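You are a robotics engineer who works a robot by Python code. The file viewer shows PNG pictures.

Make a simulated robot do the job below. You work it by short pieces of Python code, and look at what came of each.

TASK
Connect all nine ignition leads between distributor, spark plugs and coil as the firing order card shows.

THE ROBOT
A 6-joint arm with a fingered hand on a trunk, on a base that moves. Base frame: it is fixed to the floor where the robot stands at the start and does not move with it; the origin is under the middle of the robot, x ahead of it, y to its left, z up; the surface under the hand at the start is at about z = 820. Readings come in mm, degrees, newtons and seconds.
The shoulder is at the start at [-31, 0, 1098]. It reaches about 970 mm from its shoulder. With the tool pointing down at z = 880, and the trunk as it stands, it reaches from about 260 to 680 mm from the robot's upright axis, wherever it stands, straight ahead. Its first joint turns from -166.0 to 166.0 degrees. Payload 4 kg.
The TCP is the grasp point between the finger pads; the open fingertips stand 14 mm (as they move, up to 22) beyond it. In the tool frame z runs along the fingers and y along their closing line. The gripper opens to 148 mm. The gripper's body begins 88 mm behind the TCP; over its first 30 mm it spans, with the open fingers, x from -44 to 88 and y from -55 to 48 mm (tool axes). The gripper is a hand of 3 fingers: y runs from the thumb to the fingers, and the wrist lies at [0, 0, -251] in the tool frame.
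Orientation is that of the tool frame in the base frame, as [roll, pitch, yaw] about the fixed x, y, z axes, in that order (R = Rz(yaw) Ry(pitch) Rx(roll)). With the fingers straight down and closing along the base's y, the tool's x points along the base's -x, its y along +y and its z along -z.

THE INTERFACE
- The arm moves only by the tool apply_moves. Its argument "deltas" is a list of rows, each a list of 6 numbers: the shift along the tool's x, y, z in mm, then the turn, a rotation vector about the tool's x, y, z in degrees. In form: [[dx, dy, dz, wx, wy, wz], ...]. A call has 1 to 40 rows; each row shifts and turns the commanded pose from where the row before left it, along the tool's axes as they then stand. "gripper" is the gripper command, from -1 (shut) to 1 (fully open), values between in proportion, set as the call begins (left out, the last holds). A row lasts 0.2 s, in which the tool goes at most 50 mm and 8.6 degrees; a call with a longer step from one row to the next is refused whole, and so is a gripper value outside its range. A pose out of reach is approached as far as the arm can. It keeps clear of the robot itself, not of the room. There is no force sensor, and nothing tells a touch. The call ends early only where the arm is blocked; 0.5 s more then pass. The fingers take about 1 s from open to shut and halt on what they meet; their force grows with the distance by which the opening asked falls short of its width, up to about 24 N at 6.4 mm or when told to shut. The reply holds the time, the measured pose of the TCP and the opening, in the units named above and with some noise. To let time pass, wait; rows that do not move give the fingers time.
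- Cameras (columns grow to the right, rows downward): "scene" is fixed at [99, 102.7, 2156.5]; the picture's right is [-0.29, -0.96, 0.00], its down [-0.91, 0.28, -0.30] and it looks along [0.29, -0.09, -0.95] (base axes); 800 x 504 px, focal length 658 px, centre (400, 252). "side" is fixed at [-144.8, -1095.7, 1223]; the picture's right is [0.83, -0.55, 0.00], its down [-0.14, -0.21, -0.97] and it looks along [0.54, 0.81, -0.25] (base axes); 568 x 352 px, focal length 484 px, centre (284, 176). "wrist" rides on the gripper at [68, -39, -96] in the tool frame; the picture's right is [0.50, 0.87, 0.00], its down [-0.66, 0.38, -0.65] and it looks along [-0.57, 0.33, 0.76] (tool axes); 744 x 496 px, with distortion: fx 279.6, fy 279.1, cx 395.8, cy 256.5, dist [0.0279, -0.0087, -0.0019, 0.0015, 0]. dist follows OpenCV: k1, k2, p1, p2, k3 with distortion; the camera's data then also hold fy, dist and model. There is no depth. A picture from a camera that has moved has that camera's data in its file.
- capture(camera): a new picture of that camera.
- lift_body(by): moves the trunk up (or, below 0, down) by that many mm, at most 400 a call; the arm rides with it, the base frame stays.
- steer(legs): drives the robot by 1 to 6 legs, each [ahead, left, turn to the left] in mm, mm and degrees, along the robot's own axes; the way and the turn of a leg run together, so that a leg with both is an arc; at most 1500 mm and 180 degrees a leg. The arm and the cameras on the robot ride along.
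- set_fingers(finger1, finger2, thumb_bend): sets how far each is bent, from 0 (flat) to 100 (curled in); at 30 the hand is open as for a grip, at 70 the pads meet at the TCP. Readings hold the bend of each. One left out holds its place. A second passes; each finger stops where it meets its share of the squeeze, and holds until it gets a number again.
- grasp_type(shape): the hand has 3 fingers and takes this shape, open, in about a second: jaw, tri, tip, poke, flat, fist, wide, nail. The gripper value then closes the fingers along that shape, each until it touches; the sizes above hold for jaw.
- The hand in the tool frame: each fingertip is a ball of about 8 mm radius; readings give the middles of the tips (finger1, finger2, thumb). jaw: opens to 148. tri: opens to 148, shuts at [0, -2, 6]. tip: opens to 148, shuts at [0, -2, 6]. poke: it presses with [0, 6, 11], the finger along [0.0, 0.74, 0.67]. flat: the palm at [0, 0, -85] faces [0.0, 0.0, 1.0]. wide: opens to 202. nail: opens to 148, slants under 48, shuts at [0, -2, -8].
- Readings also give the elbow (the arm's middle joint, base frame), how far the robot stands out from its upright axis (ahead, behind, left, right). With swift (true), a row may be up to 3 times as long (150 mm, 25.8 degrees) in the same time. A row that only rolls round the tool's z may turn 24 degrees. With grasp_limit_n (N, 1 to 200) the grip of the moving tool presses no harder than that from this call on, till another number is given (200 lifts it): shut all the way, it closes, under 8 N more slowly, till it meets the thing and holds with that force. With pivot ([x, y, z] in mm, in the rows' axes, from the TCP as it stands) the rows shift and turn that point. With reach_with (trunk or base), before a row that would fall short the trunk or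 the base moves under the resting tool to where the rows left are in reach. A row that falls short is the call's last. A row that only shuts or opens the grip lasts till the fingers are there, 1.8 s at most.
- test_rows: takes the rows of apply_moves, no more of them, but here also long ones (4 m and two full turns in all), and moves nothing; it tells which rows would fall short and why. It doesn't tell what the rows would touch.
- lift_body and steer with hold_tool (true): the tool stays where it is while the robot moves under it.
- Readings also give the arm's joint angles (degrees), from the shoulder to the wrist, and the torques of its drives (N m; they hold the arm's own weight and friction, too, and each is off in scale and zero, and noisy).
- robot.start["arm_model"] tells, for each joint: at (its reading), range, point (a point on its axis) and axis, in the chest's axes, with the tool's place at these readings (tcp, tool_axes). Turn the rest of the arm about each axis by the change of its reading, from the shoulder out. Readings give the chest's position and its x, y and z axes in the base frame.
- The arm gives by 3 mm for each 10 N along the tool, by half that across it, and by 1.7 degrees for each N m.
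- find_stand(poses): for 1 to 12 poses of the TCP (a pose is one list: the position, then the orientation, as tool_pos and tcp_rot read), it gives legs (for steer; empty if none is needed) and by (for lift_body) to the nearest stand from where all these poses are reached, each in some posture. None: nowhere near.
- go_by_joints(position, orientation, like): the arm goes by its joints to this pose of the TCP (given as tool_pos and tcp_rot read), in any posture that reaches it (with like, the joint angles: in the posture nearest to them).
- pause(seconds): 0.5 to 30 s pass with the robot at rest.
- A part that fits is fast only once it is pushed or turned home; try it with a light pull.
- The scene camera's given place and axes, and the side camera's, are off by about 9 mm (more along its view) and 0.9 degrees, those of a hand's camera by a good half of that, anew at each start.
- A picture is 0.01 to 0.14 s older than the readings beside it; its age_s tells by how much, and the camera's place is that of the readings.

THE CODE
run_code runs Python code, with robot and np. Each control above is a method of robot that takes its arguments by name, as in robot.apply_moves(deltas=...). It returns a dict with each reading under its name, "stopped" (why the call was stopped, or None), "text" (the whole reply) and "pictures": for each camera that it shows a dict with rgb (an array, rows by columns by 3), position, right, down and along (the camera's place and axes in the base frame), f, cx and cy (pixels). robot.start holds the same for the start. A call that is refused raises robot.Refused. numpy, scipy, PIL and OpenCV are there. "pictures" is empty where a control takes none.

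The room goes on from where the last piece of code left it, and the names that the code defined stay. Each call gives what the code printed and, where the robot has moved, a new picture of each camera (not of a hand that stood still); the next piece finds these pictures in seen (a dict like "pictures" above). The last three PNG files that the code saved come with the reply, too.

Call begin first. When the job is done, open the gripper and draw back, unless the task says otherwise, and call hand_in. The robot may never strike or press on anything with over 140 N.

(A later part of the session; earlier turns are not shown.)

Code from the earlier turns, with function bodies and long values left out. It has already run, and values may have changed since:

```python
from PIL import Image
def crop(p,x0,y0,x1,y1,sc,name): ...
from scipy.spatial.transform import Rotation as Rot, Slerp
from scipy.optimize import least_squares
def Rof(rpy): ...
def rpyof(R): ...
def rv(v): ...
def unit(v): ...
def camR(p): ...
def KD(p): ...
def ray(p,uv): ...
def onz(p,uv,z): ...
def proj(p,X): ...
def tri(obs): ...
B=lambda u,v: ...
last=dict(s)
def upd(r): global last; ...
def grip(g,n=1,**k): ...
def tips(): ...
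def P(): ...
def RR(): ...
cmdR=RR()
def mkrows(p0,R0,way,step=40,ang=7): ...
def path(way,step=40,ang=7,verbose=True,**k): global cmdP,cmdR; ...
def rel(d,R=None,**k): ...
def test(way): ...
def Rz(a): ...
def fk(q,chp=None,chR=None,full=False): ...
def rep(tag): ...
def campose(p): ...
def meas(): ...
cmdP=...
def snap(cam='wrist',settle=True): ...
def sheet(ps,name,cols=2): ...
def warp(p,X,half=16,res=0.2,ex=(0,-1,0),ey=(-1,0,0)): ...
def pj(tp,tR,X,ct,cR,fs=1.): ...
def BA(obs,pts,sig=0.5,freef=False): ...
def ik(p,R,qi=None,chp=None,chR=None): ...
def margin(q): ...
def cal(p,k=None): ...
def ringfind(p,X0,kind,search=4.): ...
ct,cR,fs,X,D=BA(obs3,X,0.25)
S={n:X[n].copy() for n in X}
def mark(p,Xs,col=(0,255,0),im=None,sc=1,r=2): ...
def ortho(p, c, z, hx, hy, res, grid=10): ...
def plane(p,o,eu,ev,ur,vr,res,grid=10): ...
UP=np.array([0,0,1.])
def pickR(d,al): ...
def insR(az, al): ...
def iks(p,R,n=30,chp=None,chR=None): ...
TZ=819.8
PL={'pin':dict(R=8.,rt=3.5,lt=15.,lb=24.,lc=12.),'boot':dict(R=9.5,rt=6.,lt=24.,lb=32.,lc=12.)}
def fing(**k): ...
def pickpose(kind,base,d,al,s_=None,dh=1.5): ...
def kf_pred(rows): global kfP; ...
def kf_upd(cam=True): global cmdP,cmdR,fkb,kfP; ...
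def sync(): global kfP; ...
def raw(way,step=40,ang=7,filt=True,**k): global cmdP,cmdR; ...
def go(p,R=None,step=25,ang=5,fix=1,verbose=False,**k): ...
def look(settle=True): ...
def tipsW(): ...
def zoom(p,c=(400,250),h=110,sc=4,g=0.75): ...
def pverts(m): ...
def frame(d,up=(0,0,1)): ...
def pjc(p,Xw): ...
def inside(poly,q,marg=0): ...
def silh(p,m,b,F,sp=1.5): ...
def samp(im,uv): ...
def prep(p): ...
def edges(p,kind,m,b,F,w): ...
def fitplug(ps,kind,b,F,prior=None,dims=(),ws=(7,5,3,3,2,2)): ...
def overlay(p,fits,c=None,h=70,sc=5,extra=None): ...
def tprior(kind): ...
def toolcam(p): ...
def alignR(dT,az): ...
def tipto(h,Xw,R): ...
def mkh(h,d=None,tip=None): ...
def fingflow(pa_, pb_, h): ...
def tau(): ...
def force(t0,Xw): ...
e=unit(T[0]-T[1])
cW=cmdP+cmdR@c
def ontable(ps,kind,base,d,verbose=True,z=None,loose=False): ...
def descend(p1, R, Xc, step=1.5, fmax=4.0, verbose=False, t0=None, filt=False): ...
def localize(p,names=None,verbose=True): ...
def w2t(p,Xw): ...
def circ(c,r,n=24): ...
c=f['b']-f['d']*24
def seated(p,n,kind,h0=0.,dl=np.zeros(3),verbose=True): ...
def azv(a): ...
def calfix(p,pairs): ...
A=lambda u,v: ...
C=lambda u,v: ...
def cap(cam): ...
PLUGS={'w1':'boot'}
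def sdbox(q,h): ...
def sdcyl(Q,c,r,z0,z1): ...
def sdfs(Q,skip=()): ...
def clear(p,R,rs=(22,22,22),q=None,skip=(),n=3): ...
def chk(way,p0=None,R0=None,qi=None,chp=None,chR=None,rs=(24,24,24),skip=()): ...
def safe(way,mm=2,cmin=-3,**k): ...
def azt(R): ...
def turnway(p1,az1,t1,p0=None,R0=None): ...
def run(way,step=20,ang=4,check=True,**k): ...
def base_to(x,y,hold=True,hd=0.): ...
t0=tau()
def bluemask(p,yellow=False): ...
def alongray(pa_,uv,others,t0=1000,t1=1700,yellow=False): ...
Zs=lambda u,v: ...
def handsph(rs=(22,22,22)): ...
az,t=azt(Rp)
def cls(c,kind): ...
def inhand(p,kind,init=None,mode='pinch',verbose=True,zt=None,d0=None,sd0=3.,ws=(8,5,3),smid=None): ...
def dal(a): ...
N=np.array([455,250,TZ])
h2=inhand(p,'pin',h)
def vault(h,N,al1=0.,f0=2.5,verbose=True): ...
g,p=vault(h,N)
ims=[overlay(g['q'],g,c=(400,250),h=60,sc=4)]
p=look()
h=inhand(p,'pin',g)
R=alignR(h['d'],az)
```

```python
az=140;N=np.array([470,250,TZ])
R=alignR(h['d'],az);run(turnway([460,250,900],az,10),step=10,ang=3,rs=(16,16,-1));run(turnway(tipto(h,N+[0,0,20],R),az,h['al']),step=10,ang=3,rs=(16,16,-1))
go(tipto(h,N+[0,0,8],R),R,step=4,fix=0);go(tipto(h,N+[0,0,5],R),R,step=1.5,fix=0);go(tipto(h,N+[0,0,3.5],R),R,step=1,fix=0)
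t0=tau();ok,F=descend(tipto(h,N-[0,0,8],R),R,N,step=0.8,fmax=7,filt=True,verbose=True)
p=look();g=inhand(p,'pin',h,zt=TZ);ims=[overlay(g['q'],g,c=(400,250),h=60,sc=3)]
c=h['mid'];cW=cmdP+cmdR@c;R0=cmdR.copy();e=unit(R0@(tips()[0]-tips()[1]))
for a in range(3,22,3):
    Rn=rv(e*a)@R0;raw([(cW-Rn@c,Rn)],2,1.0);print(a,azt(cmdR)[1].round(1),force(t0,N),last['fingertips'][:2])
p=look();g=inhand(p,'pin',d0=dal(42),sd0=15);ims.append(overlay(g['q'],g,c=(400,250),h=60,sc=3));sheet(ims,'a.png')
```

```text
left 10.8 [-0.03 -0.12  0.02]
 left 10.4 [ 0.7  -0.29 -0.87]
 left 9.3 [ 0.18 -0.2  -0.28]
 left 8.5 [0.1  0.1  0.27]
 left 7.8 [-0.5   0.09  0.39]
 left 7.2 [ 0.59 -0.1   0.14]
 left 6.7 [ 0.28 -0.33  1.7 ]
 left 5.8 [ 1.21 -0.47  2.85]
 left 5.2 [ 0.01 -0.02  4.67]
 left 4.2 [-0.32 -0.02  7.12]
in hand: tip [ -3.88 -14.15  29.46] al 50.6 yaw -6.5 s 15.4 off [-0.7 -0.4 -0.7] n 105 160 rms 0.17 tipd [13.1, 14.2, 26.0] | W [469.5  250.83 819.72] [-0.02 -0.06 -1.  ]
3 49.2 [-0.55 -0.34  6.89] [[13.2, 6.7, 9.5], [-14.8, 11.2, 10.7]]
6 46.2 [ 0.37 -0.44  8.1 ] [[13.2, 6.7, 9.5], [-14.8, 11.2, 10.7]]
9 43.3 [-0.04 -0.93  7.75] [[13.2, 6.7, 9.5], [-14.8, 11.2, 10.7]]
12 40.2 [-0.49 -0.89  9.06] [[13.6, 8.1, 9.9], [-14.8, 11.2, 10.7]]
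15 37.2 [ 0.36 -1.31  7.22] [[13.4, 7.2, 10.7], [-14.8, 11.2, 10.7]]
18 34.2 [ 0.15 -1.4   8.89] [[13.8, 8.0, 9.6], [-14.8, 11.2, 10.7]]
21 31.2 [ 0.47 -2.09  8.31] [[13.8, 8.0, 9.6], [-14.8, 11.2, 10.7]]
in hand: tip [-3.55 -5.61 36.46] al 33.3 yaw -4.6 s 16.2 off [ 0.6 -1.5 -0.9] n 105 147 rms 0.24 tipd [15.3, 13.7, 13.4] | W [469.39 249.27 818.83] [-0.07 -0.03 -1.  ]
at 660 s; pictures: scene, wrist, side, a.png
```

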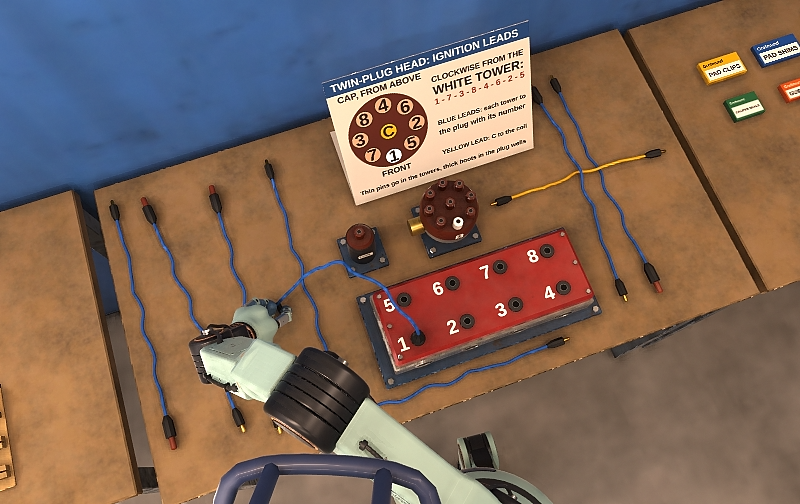

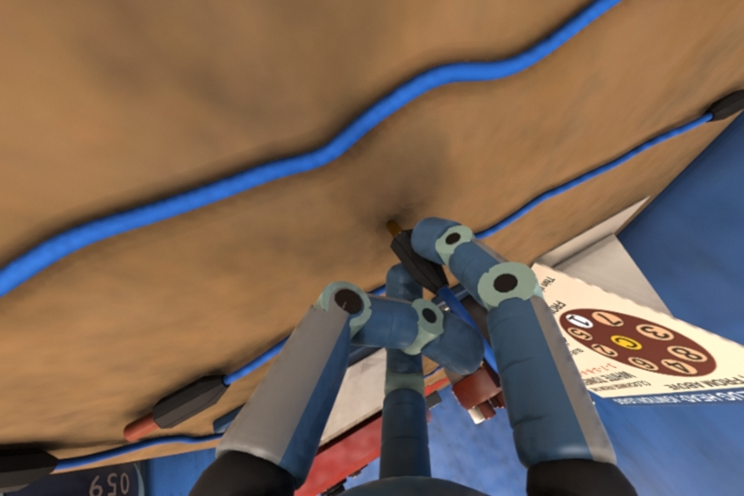

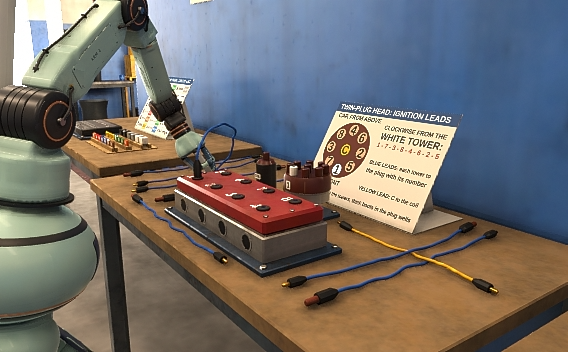

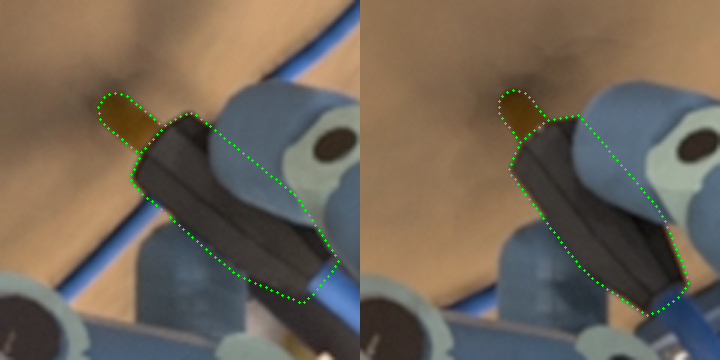

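```python
def vault2(Nw,t0,t1,fz=7.,L=None):
    # tip stands at Nw; lean the hand to t1 about the pinch point
    az,ta=azt(cmdR);R0=cmdR.copy();w=Rot.from_matrix(insR(az,t1)@R0.T).as_rotvec();n=max(2,int(np.degrees(np.linalg.norm(w))/3));
    c=tips()[:2].mean(0);cW=cmdP+cmdR@c;z=cW[2];Fs=[]
    for i in range(1,n+1):
        Rn=Rot.from_rotvec(w*i/n).as_matrix()@R0;c=0.7*c+0.3*tips()[:2].mean(0)
        xy=cW[:2]+(Nw[:2]-cW[:2])*min(1,i/4)
        if not raw([(np.r_[xy,z]-Rn@c,Rn)],2,1.0): raise RuntimeError('vault blocked')
        F=force(t0,Nw);z+=np.clip((F[2]-fz)*0.12,-0.5,0.5);Fs.append(round(F[2],1))
    print('Fz',[float(x) for x in Fs],'F',F,'z',z-cW[2])
Nw=p['tp']+p['tR']@g['tip']
vault2(Nw,t0,-2)
p=look();g=inhand(p,'pin',d0=dal(0),sd0=10,zt=TZ-0.3);ims=[overlay(g['q'],g,c=(400,250),h=60,sc=4)]
go(cmdP+[0,0,25],None,step=3,fix=0);p=look();h=inhand(p,'pin',g);ims.append(overlay(h['q'],h,c=(400,250),h=60,sc=4));sheet(ims,'a.png');print(last['fingertips'])
```

```text
Fz [6.1, 7.9, 5.7, 4.1, 4.4, 5.9, 2.2, 2.1, 1.4, 1.2, 1.0] F [-1.98 -2.11  1.03] z -3.457684573546885
in hand: tip [-3.66 -9.89 36.09] al 37.0 yaw -2.9 s 16.8 off [ 0.7 -2.2 -1.6] n 101 151 rms 0.19 tipd [14.5, 12.8, 14.8] | W [454.2  259.15 819.5 ] [-0.51  0.37 -0.78]
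in hand: tip [-3.83 -9.81 36.38] al 37.3 yaw -2.7 s 17.0 off [ 1.  -2.5 -1.9] n 109 151 rms 0.20 tipd [14.9, 12.5, 15.4] | W [453.64 258.91 844.14] [-0.51  0.37 -0.77]
[[11.9, 5.4, 9.7], [-14.7, 7.9, 9.6], [0.5, 27.5, -38.0]]
at 675 s; pictures: scene, wrist, side, a.png
```

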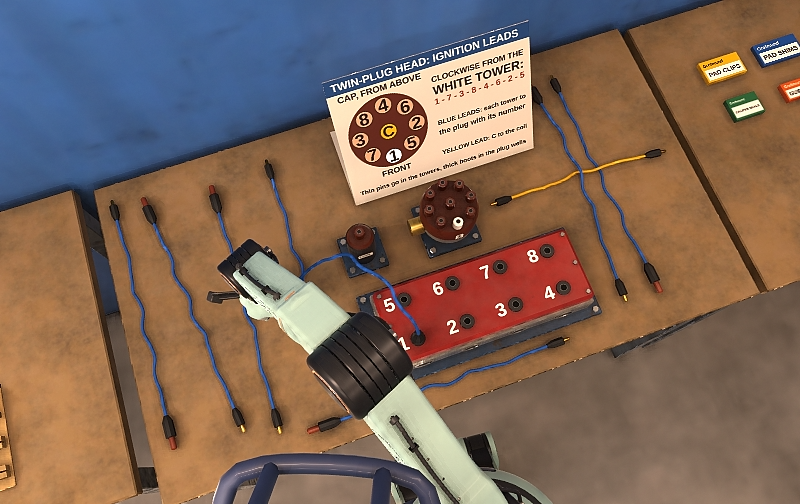

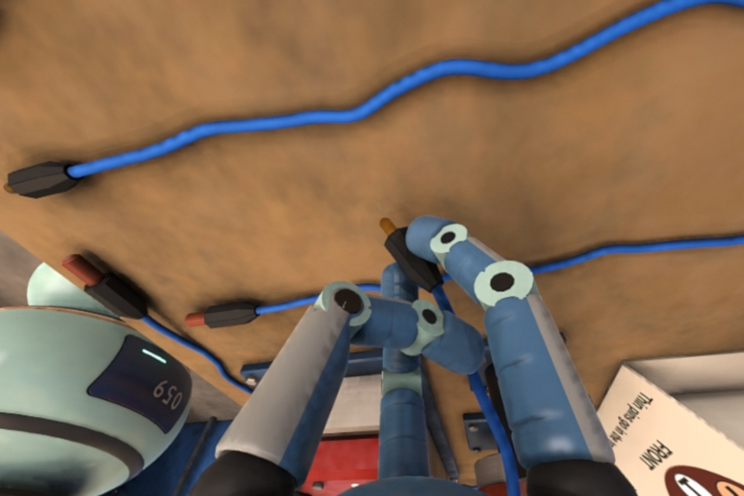

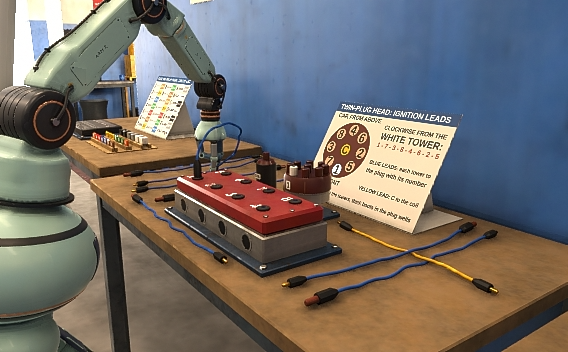

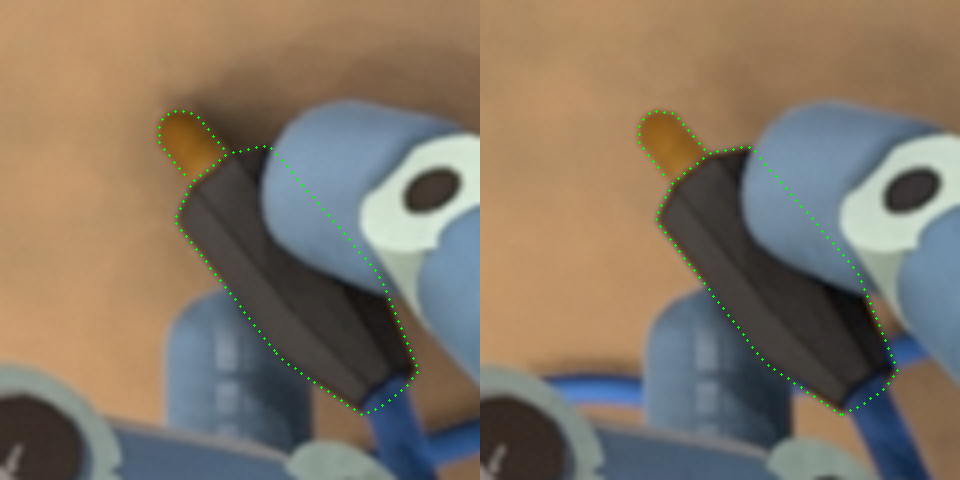

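```python
RS=(16,16,-1);R=alignR(h['d'],45)
run([([460,220,960],None),([460,170,1050],None)],step=12,rs=RS)
run(turnway([480,20,1080],70,15),step=12,ang=3,rs=RS)
run(turnway([490,-180,1060],45,35),step=12,ang=3,rs=RS)
p=look();h=inhand(p,'pin',h);assert 25<h['al']<48;R=alignR(h['d'],45)
print(safe([(tipto(h,S['T1']+[0,0,25],R),R),(tipto(h,S['T1']-[0,0,15],R),R)],rs=RS))
go(tipto(h,S['T1']+[0,0,25],R),R,step=8,ang=2,fix=0);go(tipto(h,S['T1']+[0,0,10],R),R,step=3,fix=1)
p=look();dl=localize(p);h2=inhand(p,'pin',h)
Image.fromarray(overlay(toolcam(p),h2,h=70,sc=4)).save('a.png');crop(cap('side'),230,110,350,210,6,'b.png')
```

```text
in hand: tip [ -3.28 -10.06  35.06] al 37.2 yaw -3.5 s 16.1 off [ 0.  -1.6 -1.2] n 96 151 rms 0.18 tipd [13.7, 13.3, 14.2] | W [ 479.44 -187.05 1024.23] [-0.01  0.07 -1.  ]
{'q': [1.0, 44.0, 0.0, 64.0, -28.0, 89.0, 141.0], 'margin': 21.7, 'err': 0.0, 'jump': 3.0, 'clear': [(10.8, 'towers', 'finger'), (30.1, 'cap', 'finger'), (73.0, 'head', 'finger')]}
rings [('T1', [0.6, 0.6]), ('T2', [0.2, 0.7]), ('T3', [0.4, 0.2]), ('T4', [-0.1, 0.4]), ('T5', [0.4, 0.7]), ('T6', [-0.0, 0.6]), ('T7', [0.5, 0.3]), ('T8', [0.0, 0.3]), ('TC', [0.2, 0.4])] -> true minus believed [ 0.23 -0.36  0.51]
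in hand: tip [  1.5  -14.69  30.15] al 48.3 yaw 5.6 s 15.4 off [-0.  -0.7 -0.8] n 80 163 rms 0.33 tipd [13.3, 13.2, 23.7] | W [ 515.36 -138.41  966.19] [ 0.25  0.02 -0.97]
at 695 s; pictures: scene, wrist, side, a.png, b.png
```

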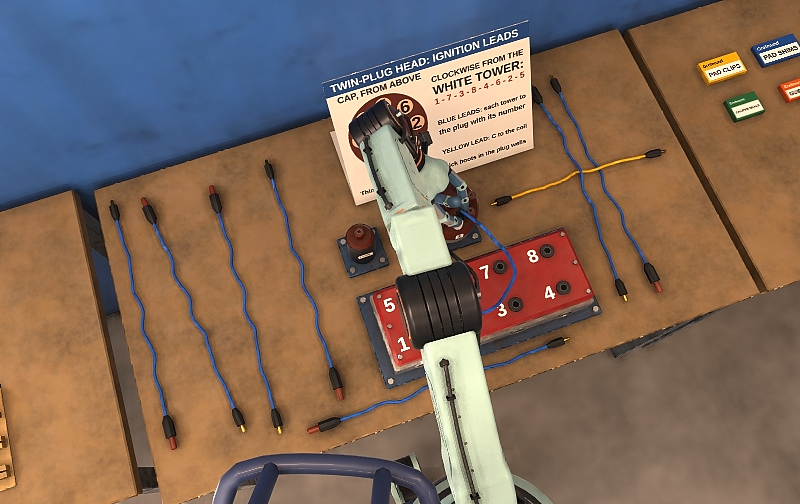

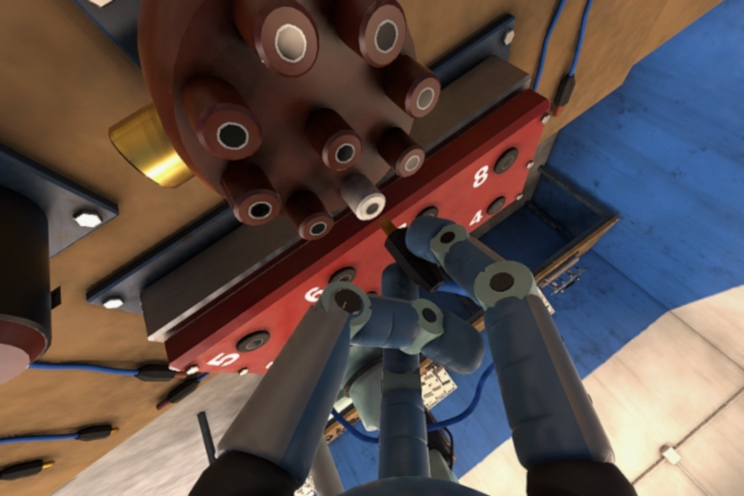

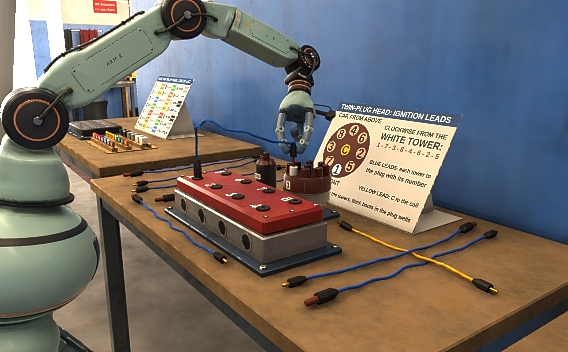

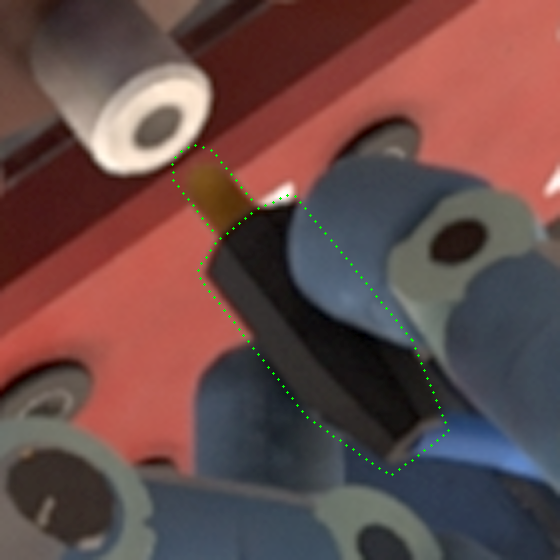

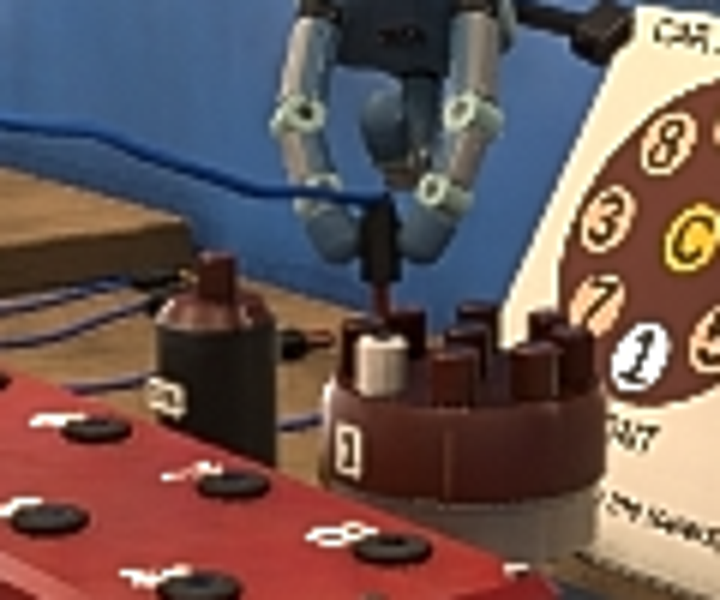

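```python
tg=S['T1']-dl
go(tipto(h,tg+[0,0,5],R),R,step=1.5,fix=0);go(tipto(h,tg+[0,0,3],R),R,step=1,fix=0)
p=look();ims=[overlay(toolcam(p),h,h=55,sc=4)];t0=tau()
print(descend(tipto(h,tg-[0,0,20],R),R,tg,step=1,fmax=12,verbose=True,t0=t0))
p=look();ims.append(overlay(toolcam(p),h,h=55,sc=4));sheet(ims+[zoom(cap('side'),(293,160),22,10,1)],'a.png',3);print(last['fingertips'])
```

```text
left 21.9 [ 0.05 -0.07 -0.53]
 left 20.9 [0.28 0.25 0.13]
 left 19.9 [0.1  0.05 0.11]
 left 18.9 [ 0.13 -0.05 -0.05]
 left 17.9 [ 0.49 -0.4   0.89]
 left 16.9 [0.14 0.2  1.81]
 left 15.9 [-0.08 -0.13  2.59]
 left 14.9 [ 0.23 -0.53  2.56]
 left 13.9 [ 0.41 -0.27  3.06]
 left 12.9 [ 0.22 -0.57  3.02]
 left 11.9 [ 0.38 -0.73  3.78]
 left 10.9 [ 0.16 -0.21  4.26]
 left 10.0 [-0.01 -0.28  4.42]
 left 9.0 [-0.09  0.04  5.81]
 left 8.0 [ 0.38 -0.71  5.94]
 left 7.0 [ 0.49 -0.69  6.01]
 left 6.0 [ 0.49 -0.11  7.37]
 left 5.0 [ 0.18 -0.54  7.86]
 left 4.0 [-0.05 -0.24  8.86]
 left 3.0 [-0.11 -0.12 10.03]
 left 2.0 [ 1.13 -0.44  7.86]
 left 1.0 [0.66 0.14 8.16]
 left 0.0 [ 1.55 -0.31  8.97]
(True, array([ 1.55, -0.31,  8.97]))
[[13.0, 5.8, 9.8], [-14.0, 9.8, 10.8], [0.5, 27.5, -38.0]]
at 710 s; pictures: scene, wrist, side, a.png
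```

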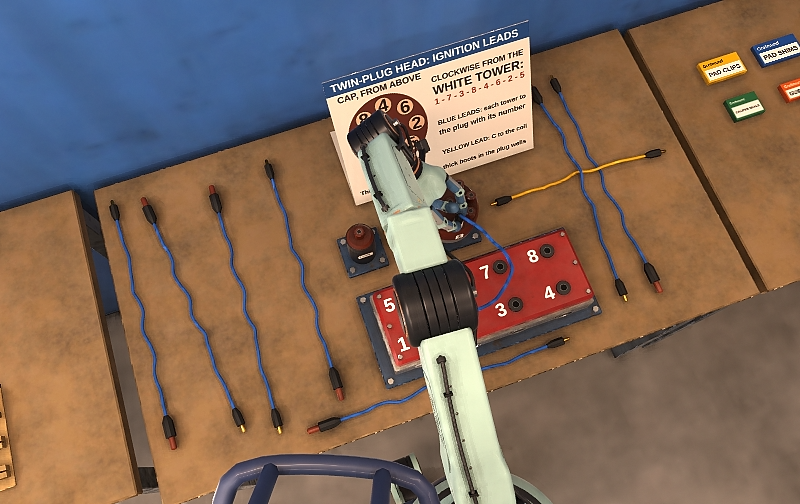

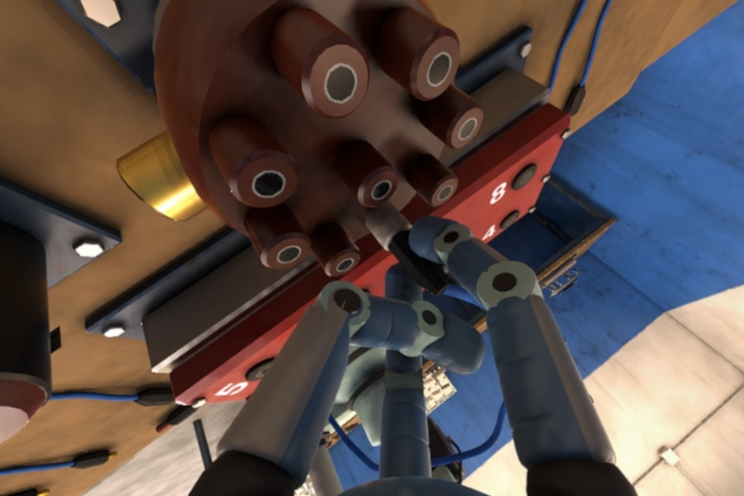

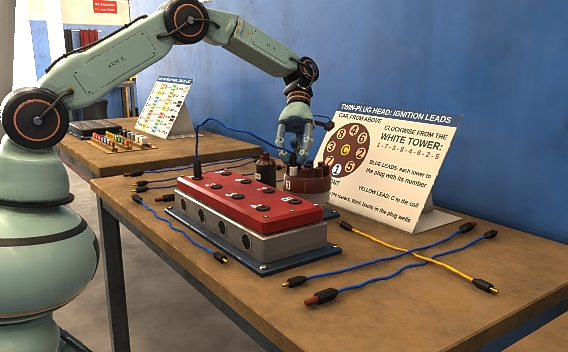

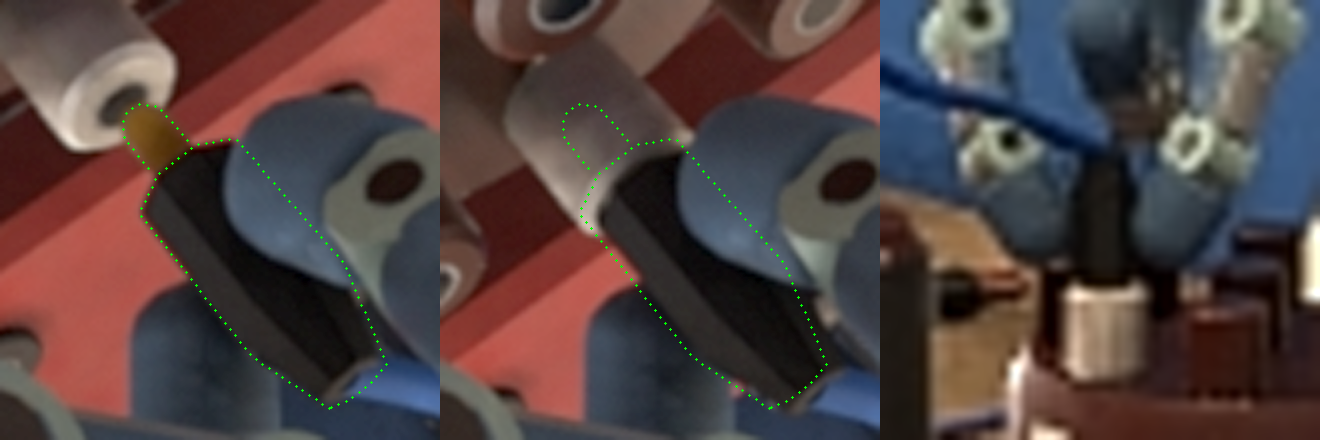

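```python
print(descend(cmdP-[0,0,5],R,tg,step=1,fmax=13,verbose=True,t0=t0))
raw([(cmdP+[0,0,6],None)],1.5,1,filt=False)
fing(finger1=61,finger2=61);sync()
go(cmdP+azv(45)*8+[0,0,22],None,step=3,fix=1);p=look();dl=localize(p,verbose=False)
f=seated(p,'T1','pin',0,dl);ims=[overlay(p,f,h=55,sc=4)]
PLUGS['T1']='pin'
run([(cmdP+azv(45)*15+[0,0,50],None)],step=8,rs=(23,23,-1));run(turnway([500,120,1100],120,0),rs=(23,23,-1))
sheet(ims+[zoom(cap('side'),(293,160),22,10,1)],'a.png')
```

```text
left 4.0 [ 1.6  -0.37  8.91]
 left 3.0 [ 1.94 -0.4   9.55]
 left 2.0 [ 2.07 -0.55 11.39]
 left 1.0 [ 1.95 -0.68 11.5 ]
 left 0.0 [ 0.75 -0.13 11.79]
(True, array([ 0.75, -0.13, 11.79]))
bend [61.0, 61.0, 100.0] tips [[21.0, 12.7, 5.8], [-21.7, 11.7, 6.3], [0.5, 27.5, -38.0]]
T1 gap -1.0 dir [ 0.02  0.01 -1.  ] 107 135
at 725 s; pictures: scene, wrist, side, a.png
```

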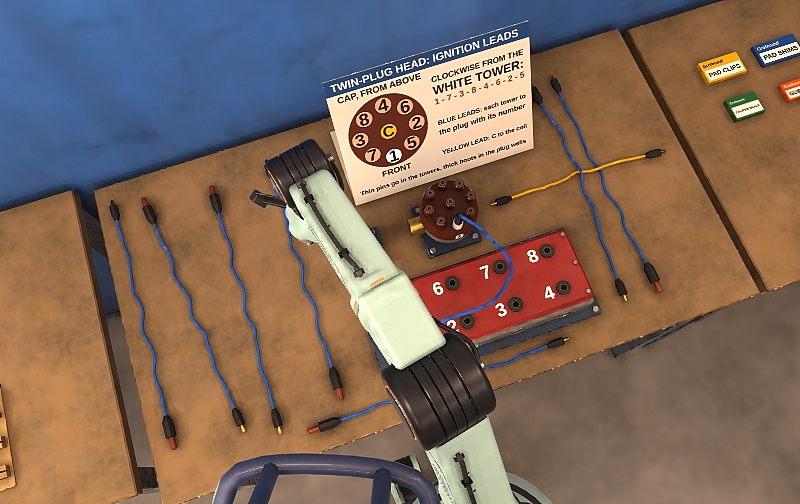

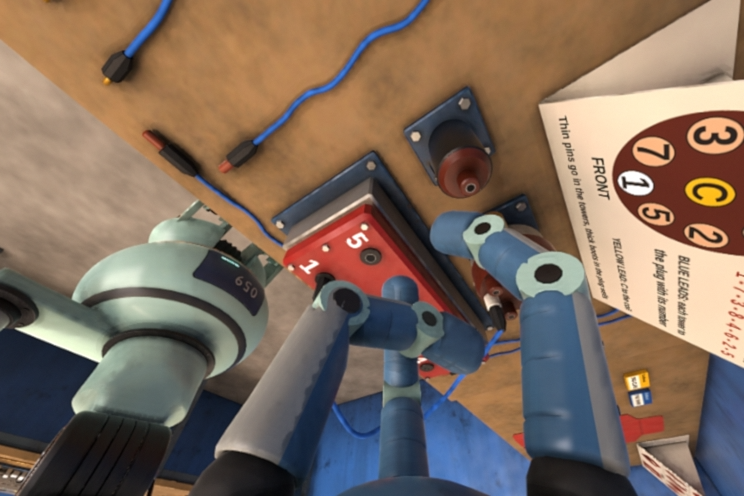

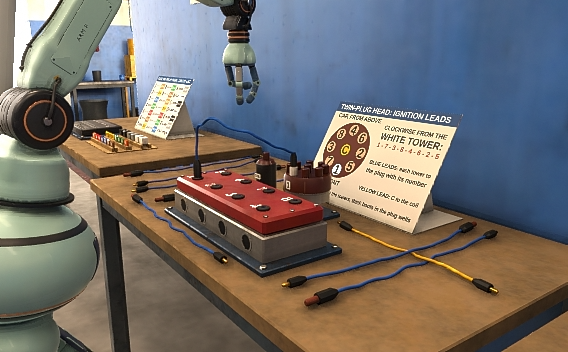

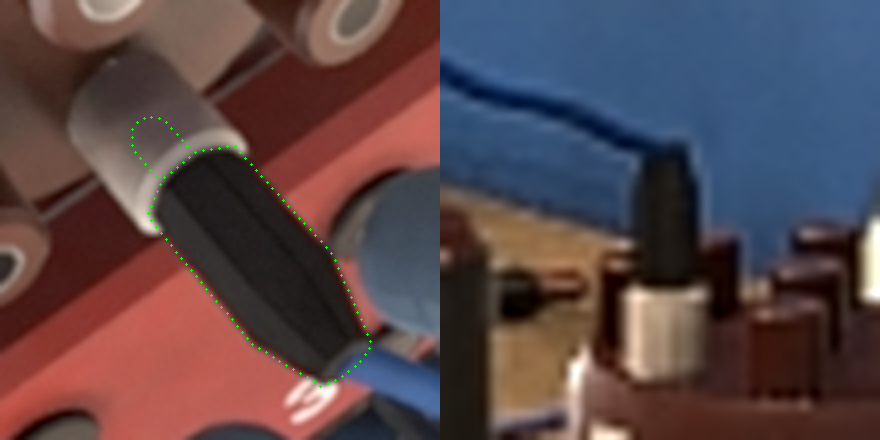

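```python
def survey(kind,b,d,az=None,z=940):
    # look from above with the open hand, return the fit
    grip(0.5,2);az=(np.degrees(np.arctan2(d[1],d[0]))%360) if az is None else az
    R=insR(az,0);c=np.array([b[0],b[1],z])-R@np.array([22,-13,0])*[1,1,0]
    run(turnway([c[0],c[1],max(z+40,cmdP[2]-60)],az,0),rs=(60,60,60));run([(c,R)],rs=(60,60,60),step=15);go(c,R,fix=1)
    p=look();return p
def pick(kind,f,al,s_,thumb,dh,pre,hi=70,loose=False,az=None):
    pp,Rp=pickpose(kind,f['b'],f['d'],al,s_=s_,dh=dh);a,t=azt(Rp);az=a if az is None else az
    fing(finger1=pre,finger2=pre,thumb_bend=thumb);rs=(24,24,-1 if thumb>90 else 30)
    run(turnway(pp+[0,0,hi],az,t),rs=rs);run([(pp+[0,0,22],Rp)],step=10,rs=rs);go(pp+[0,0,13],Rp,step=3,fix=1);p=look()
    g=ontable(p,kind,f['b'],f['d'],loose=loose);ims=[overlay(p,g,c=(400,250),h=70,sc=3)]
    if np.linalg.norm(g['b']-f['b'])>5 or g['d']@f['d']<0.985 or g['n']<35:
        sheet(ims,'a.png',1);raise RuntimeError('plug not where expected')
    pp,Rp=pickpose(kind,g['b'],unit(g['d']+f['d']),al,s_=s_,dh=dh)
    print('clear',clear(pp,Rp,rs,ik(pp,Rp)[0],skip=('table',)))
    go(pp+[0,0,9],Rp,step=2,fix=0);go(pp+[0,0,7],Rp,step=2,fix=0)
    ok,F=descend(pp,Rp,pp,step=1.2,fmax=3.);print('down',ok,F,'left %.1f'%(cmdP[2]-pp[2]))
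    if cmdP[2]-pp[2]>2.6:
        sheet(ims+[zoom(look(),(400,250),70,3)],'a.png');raise RuntimeError('stopped high')
    fing(finger1=70,finger2=70)
    return ims
p=survey('boot',(282,178),(-1,0));f=ontable(p,'boot',(282,178),(-1,-.03))
ims=pick('boot',f,42,22,58,1.0,60)
fing(thumb_bend=69);p=look();h=inhand(p,'boot',d0=dal(42),sd0=6);ims.append(overlay(h['q'],h,c=(400,250),h=70,sc=3))
go(cmdP+[0,0,25],None,step=3,fix=0);p=look();h=inhand(p,'boot',h);ims.append(overlay(h['q'],h,c=(400,250),h=70,sc=3));sheet(ims,'a.png',3)
```

```text
on table [281.8  176.22 829.45] [-1.   -0.04 -0.02] roll -4 156 166 0.17
bend [59.0, 59.0, 57.0] tips [[24.7, 13.9, 6.4], [-23.6, 13.9, 6.2], [0.1, -32.3, 5.9]]
on table [281.9  177.05 829.11] [-1.   -0.03  0.01] roll 1 159 201 0.17
clear [(39.1, 'head', 'finger'), (73.7, 'coil', 'wrist'), (137.1, 'plug w1', 'finger')]
down True [0.21 0.08 1.79] left 0.0
bend [63.0, 64.0, 57.0] tips [[16.2, 7.7, 9.5], [-15.0, 5.5, 9.4], [0.1, -32.3, 5.9]]
bend [63.0, 64.0, 69.0] tips [[16.2, 7.7, 9.5], [-15.7, 7.9, 10.0], [0.0, -9.0, 6.1]]
in hand: tip [ -0.68 -22.99  44.07] al 42.0 yaw -1.0 s 21.1 off [0.3 0.5 0.5] n 111 207 rms 0.18 tipd [15.8, 15.2, 15.0] | W [253.44 175.28 829.66] [-1.   -0.05  0.  ]
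in hand: tip [ -0.44 -22.41  44.83] al 44.8 yaw 0.9 s 22.4 off [ 1.7 -0.8 -0.8] n 141 208 rms 0.22 tipd [17.4, 14.1, 16.0] | W [253.4  175.54 853.92] [-1.   -0.02  0.05]
at 753 s; pictures: scene, wrist, side, a.png
```

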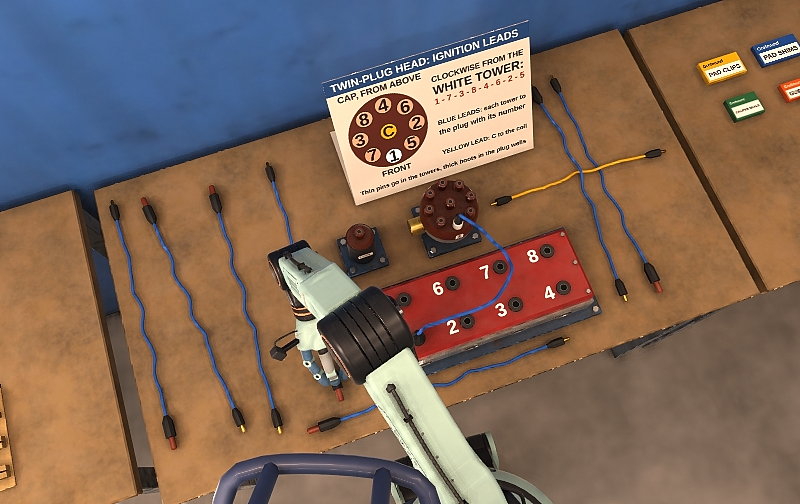

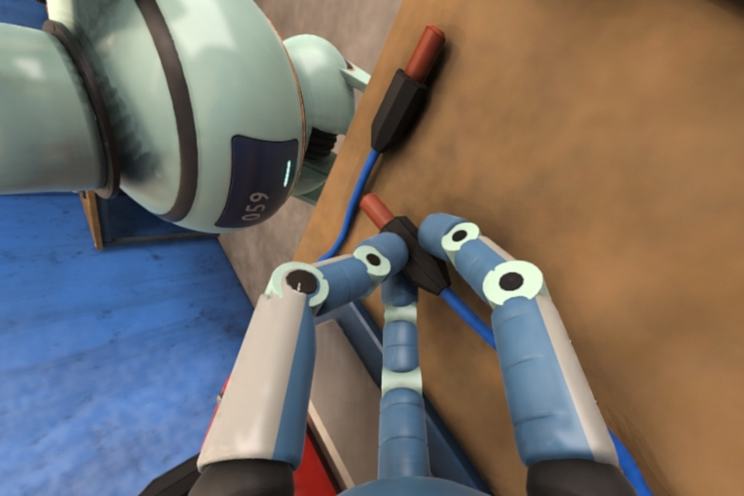

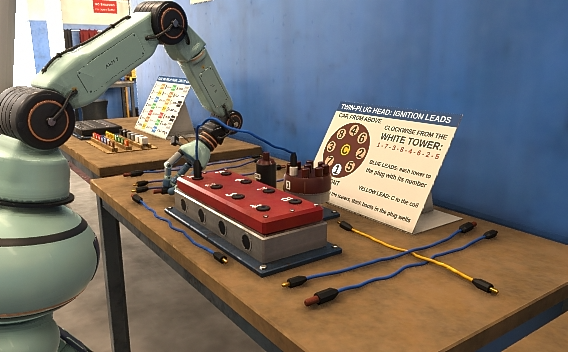

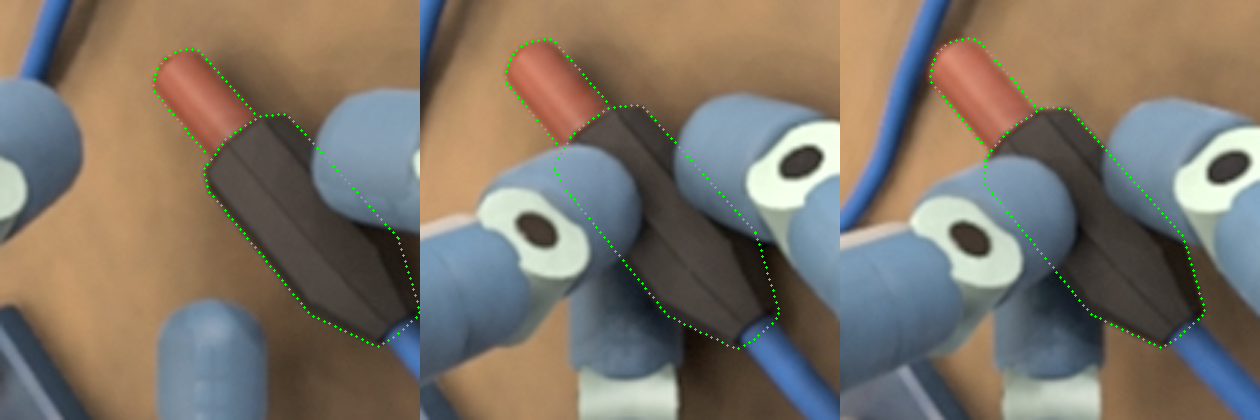

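```python
def chest_at(x,y): return np.array([x-60.,y+1.,last['chest position'][2]]),np.array(last['chest axes']).T
def bestbase(way,xs=(-120,-60,0),ys=(-200,-100,0,100,200),n=5,**k):
    out=[];bx,by,_=last['robot x, y, heading']
    for x in xs:
        for y in ys:
            c0=np.array(last['chest position']);c1,cR_=chest_at(x,y);q=np.array(last['joint angles']);m0=999
            for f in np.linspace(0,1,6)[1:]:
                q,e=ik(cmdP,cmdR,q,c0+(c1-c0)*f,cR_);m0=min(m0,margin(q)-(50 if e>1 else 0))
            c=chkq(way,q,c1,cR_);out.append((round(min(c['margin'],m0)-(100 if c['err']>1 else 0)-max(0,c['jump']-25)),x,y,c['q']))
    return sorted(out,reverse=True)[:n]
def chkq(way,q,chp,chR,p0=None,R0=None):
    p=cmdP.copy() if p0 is None else p0;R=cmdR.copy() if R0 is None else R0;mm=999;me=0;mj=0
    for p1,R1 in way:
        p1=np.array(p1,float);R1=R if R1 is None else R1
        w=Rot.from_matrix(R.T@R1).as_rotvec();n=max(1,int(max(np.linalg.norm(p1-p)/30,np.degrees(np.linalg.norm(w))/8)))
        for i in range(1,n+1):
            q2,e=ik(p+(p1-p)*i/n,R@Rot.from_rotvec(w*i/n).as_matrix(),q,chp,chR);mj=max(mj,np.abs(q2-q).max());q=q2
            mm=min(mm,margin(q));me=max(me,e)
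            if e>5: return dict(q=q.round(0).tolist(),margin=mm,err=me,jump=mj)
        p,R=p1,R1
    return dict(q=q.round(0).tolist(),margin=float(mm),err=float(me),jump=float(mj))
def chain(*legs):
    # legs: (pos,az,t) or (pos,R)
    way=[];p,R=cmdP,cmdR
    for l in legs:
        w=turnway(l[0],l[1],l[2],p0=p,R0=R) if len(l)==3 else [(np.array(l[0],float),R if l[1] is None else l[1])]
        way+=w;p,R=w[-1]
    return way
R=alignR(h['d'],245)
way=chain(([330,190,930],None),([380,200,1010],235,-10),([400,110,1030],245,43),(tipto(h,S['w5']+[0,0,30],R),R),(tipto(h,S['w5']-[0,0,20],R),R))
print(chk(way,rs=(17,17,9)))
```

```text
{'q': [27.0, 17.0, 0.0, 128.0, 68.0, 54.0, -148.0], 'margin': 17.8, 'err': 0.0, 'jump': 18.5, 'clear': [(12.3, 'head', 'finger'), (20.5, 'plug w1', 'finger'), (49.9, 'table', 'finger')]}
at 753 s; pictures: none, as the robot has not moved
```

```python
RSB=(17,17,9)
run(way[:-2],step=12,ang=3,rs=RSB)
p=look();h2=inhand(p,'boot',h);Image.fromarray(overlay(h2['q'],h2,c=(400,250),h=70,sc=4)).save('a.png');print(last['fingertips'])
```

```text
in hand: tip [  2.33 -23.89  43.06] al 48.4 yaw 4.4 s 22.1 off [ 0.6 -1.4 -1.6] n 150 212 rms 0.20 tipd [16.0, 15.0, 16.6] | W [402.97 120.99 982.94] [-0.11 -0.05 -0.99]
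[[14.7, 9.7, 10.9], [-16.0, 8.0, 11.3], [0.2, -3.8, 3.1]]
at 765 s; pictures: scene, wrist, side, a.png
```

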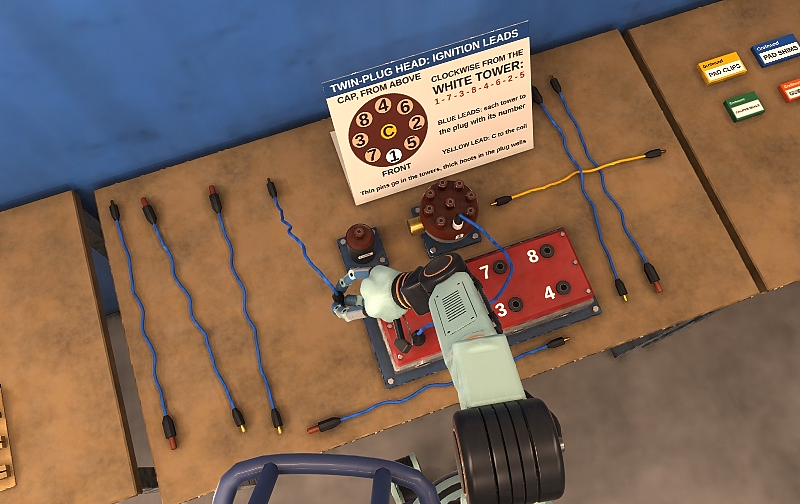

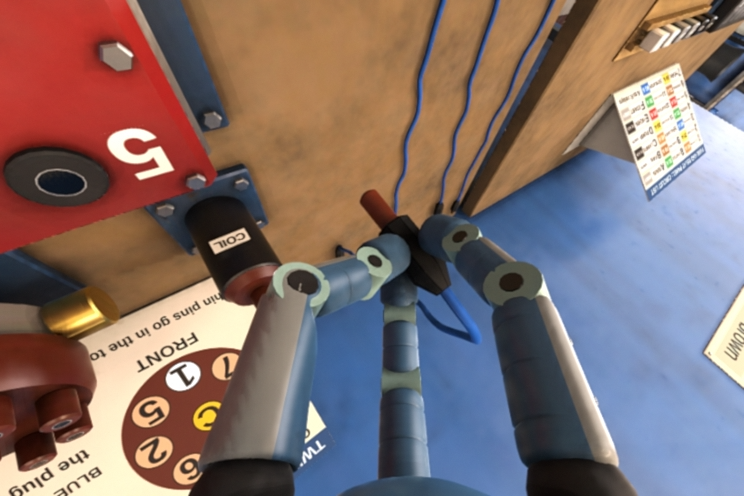

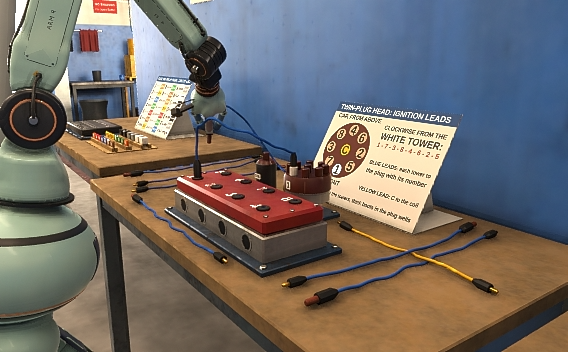

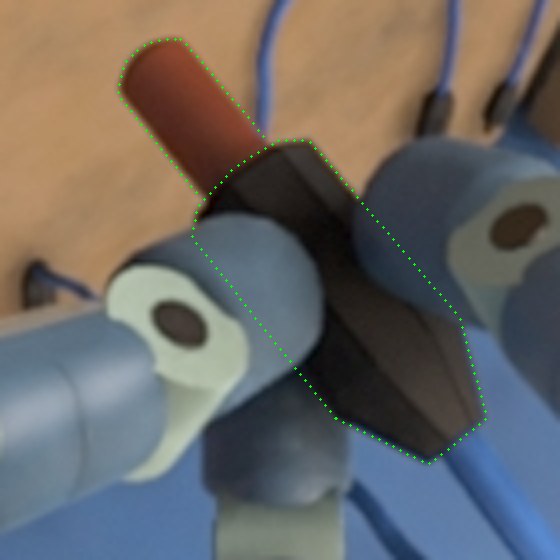

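```python
h=h2
def shift2d(p,h):
    # how far the held plug's outline has moved in the picture (px), by a translation-only edge fit of the body
    q=toolcam(p);k,i0,i1,f,uv,n,wt,N=edges(q,h['kind'],h['m'],h['b'],h['F'],4);V=pverts(h['m']);U=pjc(q,h['b']+np.vstack(V)@h['F'].T);o=k*len(V[0])
    Q=U[i0+o]*(1-f[:,None])+U[i1+o]*f[:,None];e=((uv-Q)*n).sum(1);c=pjc(q,h['tip'][None])[0]
    Jm=np.c_[n,(n[:,1]*(Q[:,0]-c[0])-n[:,0]*(Q[:,1]-c[1]))/60]
    x=least_squares(lambda x:np.r_[wt*(Jm@x-e),0.1*x],np.zeros(3),loss='cauchy',f_scale=0.5).x
    return x
def approach(h,n,az,rs,hi=25,cmin=-1):
    R=alignR(h['d'],az);print(safe([(tipto(h,S[n]+[0,0,hi],R),R),(tipto(h,S[n]-[0,0,12],R),R)],rs=rs,cmin=cmin))
    go(tipto(h,S[n]+[0,0,hi],R),R,step=8,ang=2,fix=0);go(tipto(h,S[n]+[0,0,9],R),R,step=3,fix=1)
    p=look();dl=localize(p);sh=shift2d(p,h);print('shift px',sh)
    return R,dl,p,sh
for az in (245,260,275,290):
    R=alignR(h['d'],az);print(az,chk([(tipto(h,S['w5']+[0,0,25],R),R),(tipto(h,S['w5']-[0,0,14],R),R)],rs=RSB))
R,dl,p,sh=approach(h,'w5',272,RSB,hi=35)
Image.fromarray(overlay(toolcam(p),h,c=(390,230),h=70,sc=4,extra=w2t(p,circ(S['w5']-dl,6.5)))).save('a.png')
```

```text
245 {'q': [28.0, 17.0, 0.0, 130.0, 73.0, 56.0, -156.0], 'margin': 16.2, 'err': 0.0, 'jump': 7.1, 'clear': [(15.6, 'head', 'finger'), (18.8, 'plug w1', 'finger'), (116.6, 'towers', 'finger')]}
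260 {'q': [28.0, 22.0, 0.0, 120.0, 60.0, 64.0, -154.0], 'margin': 17.7, 'err': 0.0, 'jump': 5.5, 'clear': [(15.6, 'head', 'finger'), (25.0, 'plug w1', 'finger'), (99.7, 'plug T1', 'finger')]}
275 {'q': [25.0, 27.0, 0.0, 110.0, 49.0, 72.0, -155.0], 'margin': 17.3, 'err': 0.0, 'jump': 5.9, 'clear': [(15.6, 'head', 'finger'), (34.5, 'plug w1', 'finger'), (79.3, 'plug T1', 'palm')]}
290 {'q': [22.0, 31.0, 0.0, 100.0, 40.0, 80.0, -157.0], 'margin': 15.5, 'err': 0.0, 'jump': 6.5, 'clear': [(15.6, 'head', 'finger'), (42.1, 'plug w1', 'finger'), (54.4, 'plug T1', 'finger')]}
{'q': [26.0, 25.0, 0.0, 112.0, 51.0, 70.0, -154.0], 'margin': 17.7, 'err': 0.0, 'jump': 5.5, 'clear': [(17.6, 'head', 'finger'), (32.9, 'plug w1', 'finger'), (84.9, 'plug T1', 'palm')]}
rings [('w5', [0.8, 0.6]), ('w6', [0.9, 0.5])] -> true minus believed [-0.55 -0.3  -0.21]
shift px [ 2.11 -2.03  1.01]
at 771 s; pictures: scene, wrist, side, a.png
```

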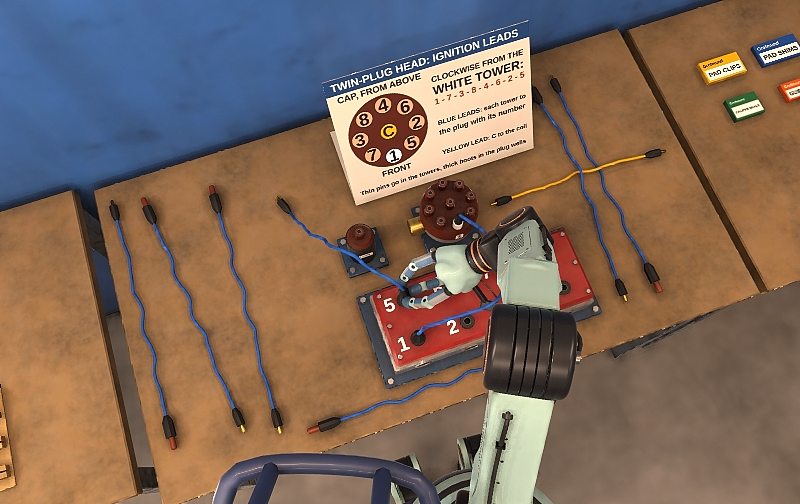

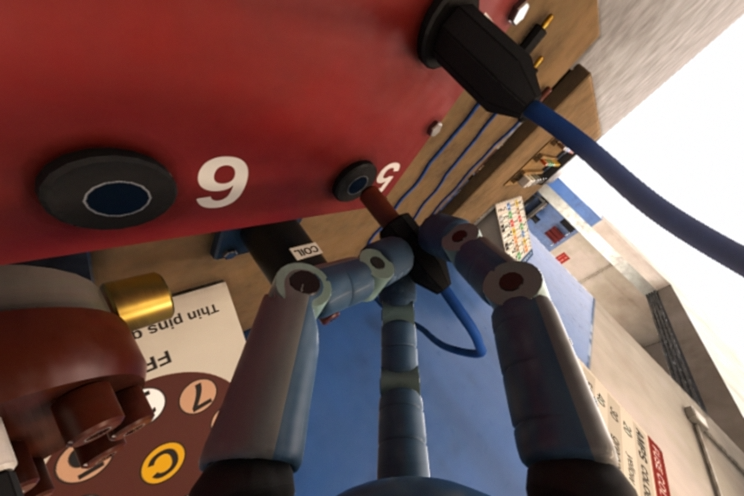

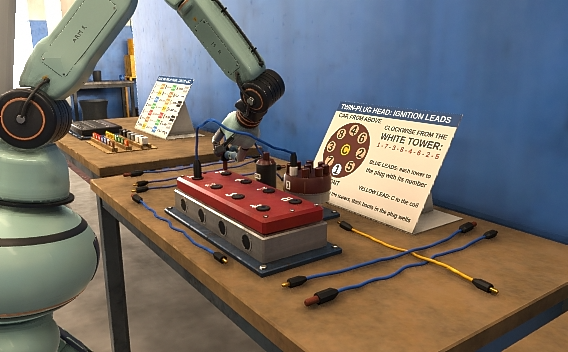

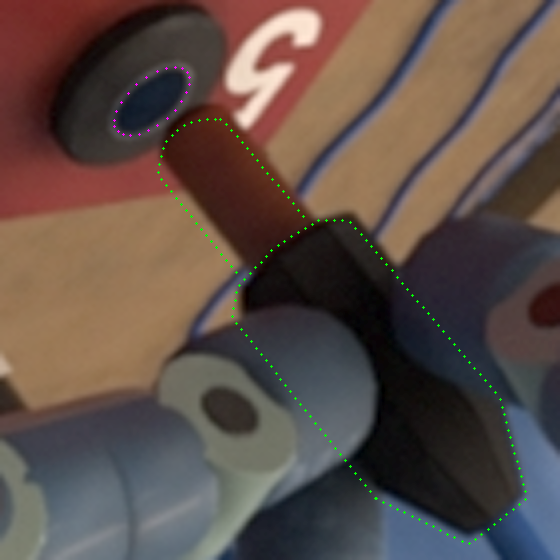

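```python
h2=inhand(p,'boot',h,d0=h['d'],sd0=2.5);ims=[overlay(toolcam(p),h2,c=(390,230),h=60,sc=4)]
def insert(h,n,R,dl,depth,fmax,verbose=False,jam=3.5):
    tg=S[n]-dl
    go(tipto(h,tg+[0,0,5],R),R,step=1.5,ang=1,fix=0);go(tipto(h,tg+[0,0,3.5],R),R,step=1,fix=0);go(tipto(h,tg+[0,0,2.5],R),R,step=1,fix=0)
    t0=tau();p1=tipto(h,tg,R);log=[];res='done'
    for z in np.arange(1.5,-depth-0.1,-1.):
        if not raw([(p1+[0,0,z],R)],2,1,filt=False): res='blocked';break
        F=force(t0,tg);log.append('%.0f:%.1f'%(-z,F[2]))
        if F[2]>fmax or np.linalg.norm(F[:2])>6: res='force';break
        if -z<4 and F[2]>jam: res='rim';break
    print(res,' '.join(log),'F',F,last['fingertips'])
    return res,t0,tg
h=h2;R=alignR(h['d'],272)
res,t0,tg=insert(h,'w5',R,dl,20,8)
p=look();ims.append(overlay(toolcam(p),h,c=(390,230),h=60,sc=4));sheet(ims,'a.png')
```

```text
in hand: tip [  5.5  -25.37  41.44] al 52.3 yaw 8.0 s 21.9 off [ 0.3 -2.1 -2.7] n 140 216 rms 0.21 tipd [15.8, 15.5, 17.1] | W [392.63   3.22 932.75] [-0.06 -0.07 -1.  ]
done -2:-1.0 -0:0.3 0:0.7 2:-0.2 2:0.1 4:-0.2 4:-0.4 6:-0.2 6:0.3 8:1.1 8:1.8 10:2.4 10:3.0 12:3.0 12:3.4 14:3.7 14:2.6 16:2.6 16:3.4 18:4.2 18:5.1 20:6.0 F [-1.17  0.09  6.02] [[15.9, 11.0, 10.9], [-15.0, 8.0, 10.7], [-0.2, -11.5, 6.8]]
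at 786 s; pictures: scene, wrist, side, a.png
```

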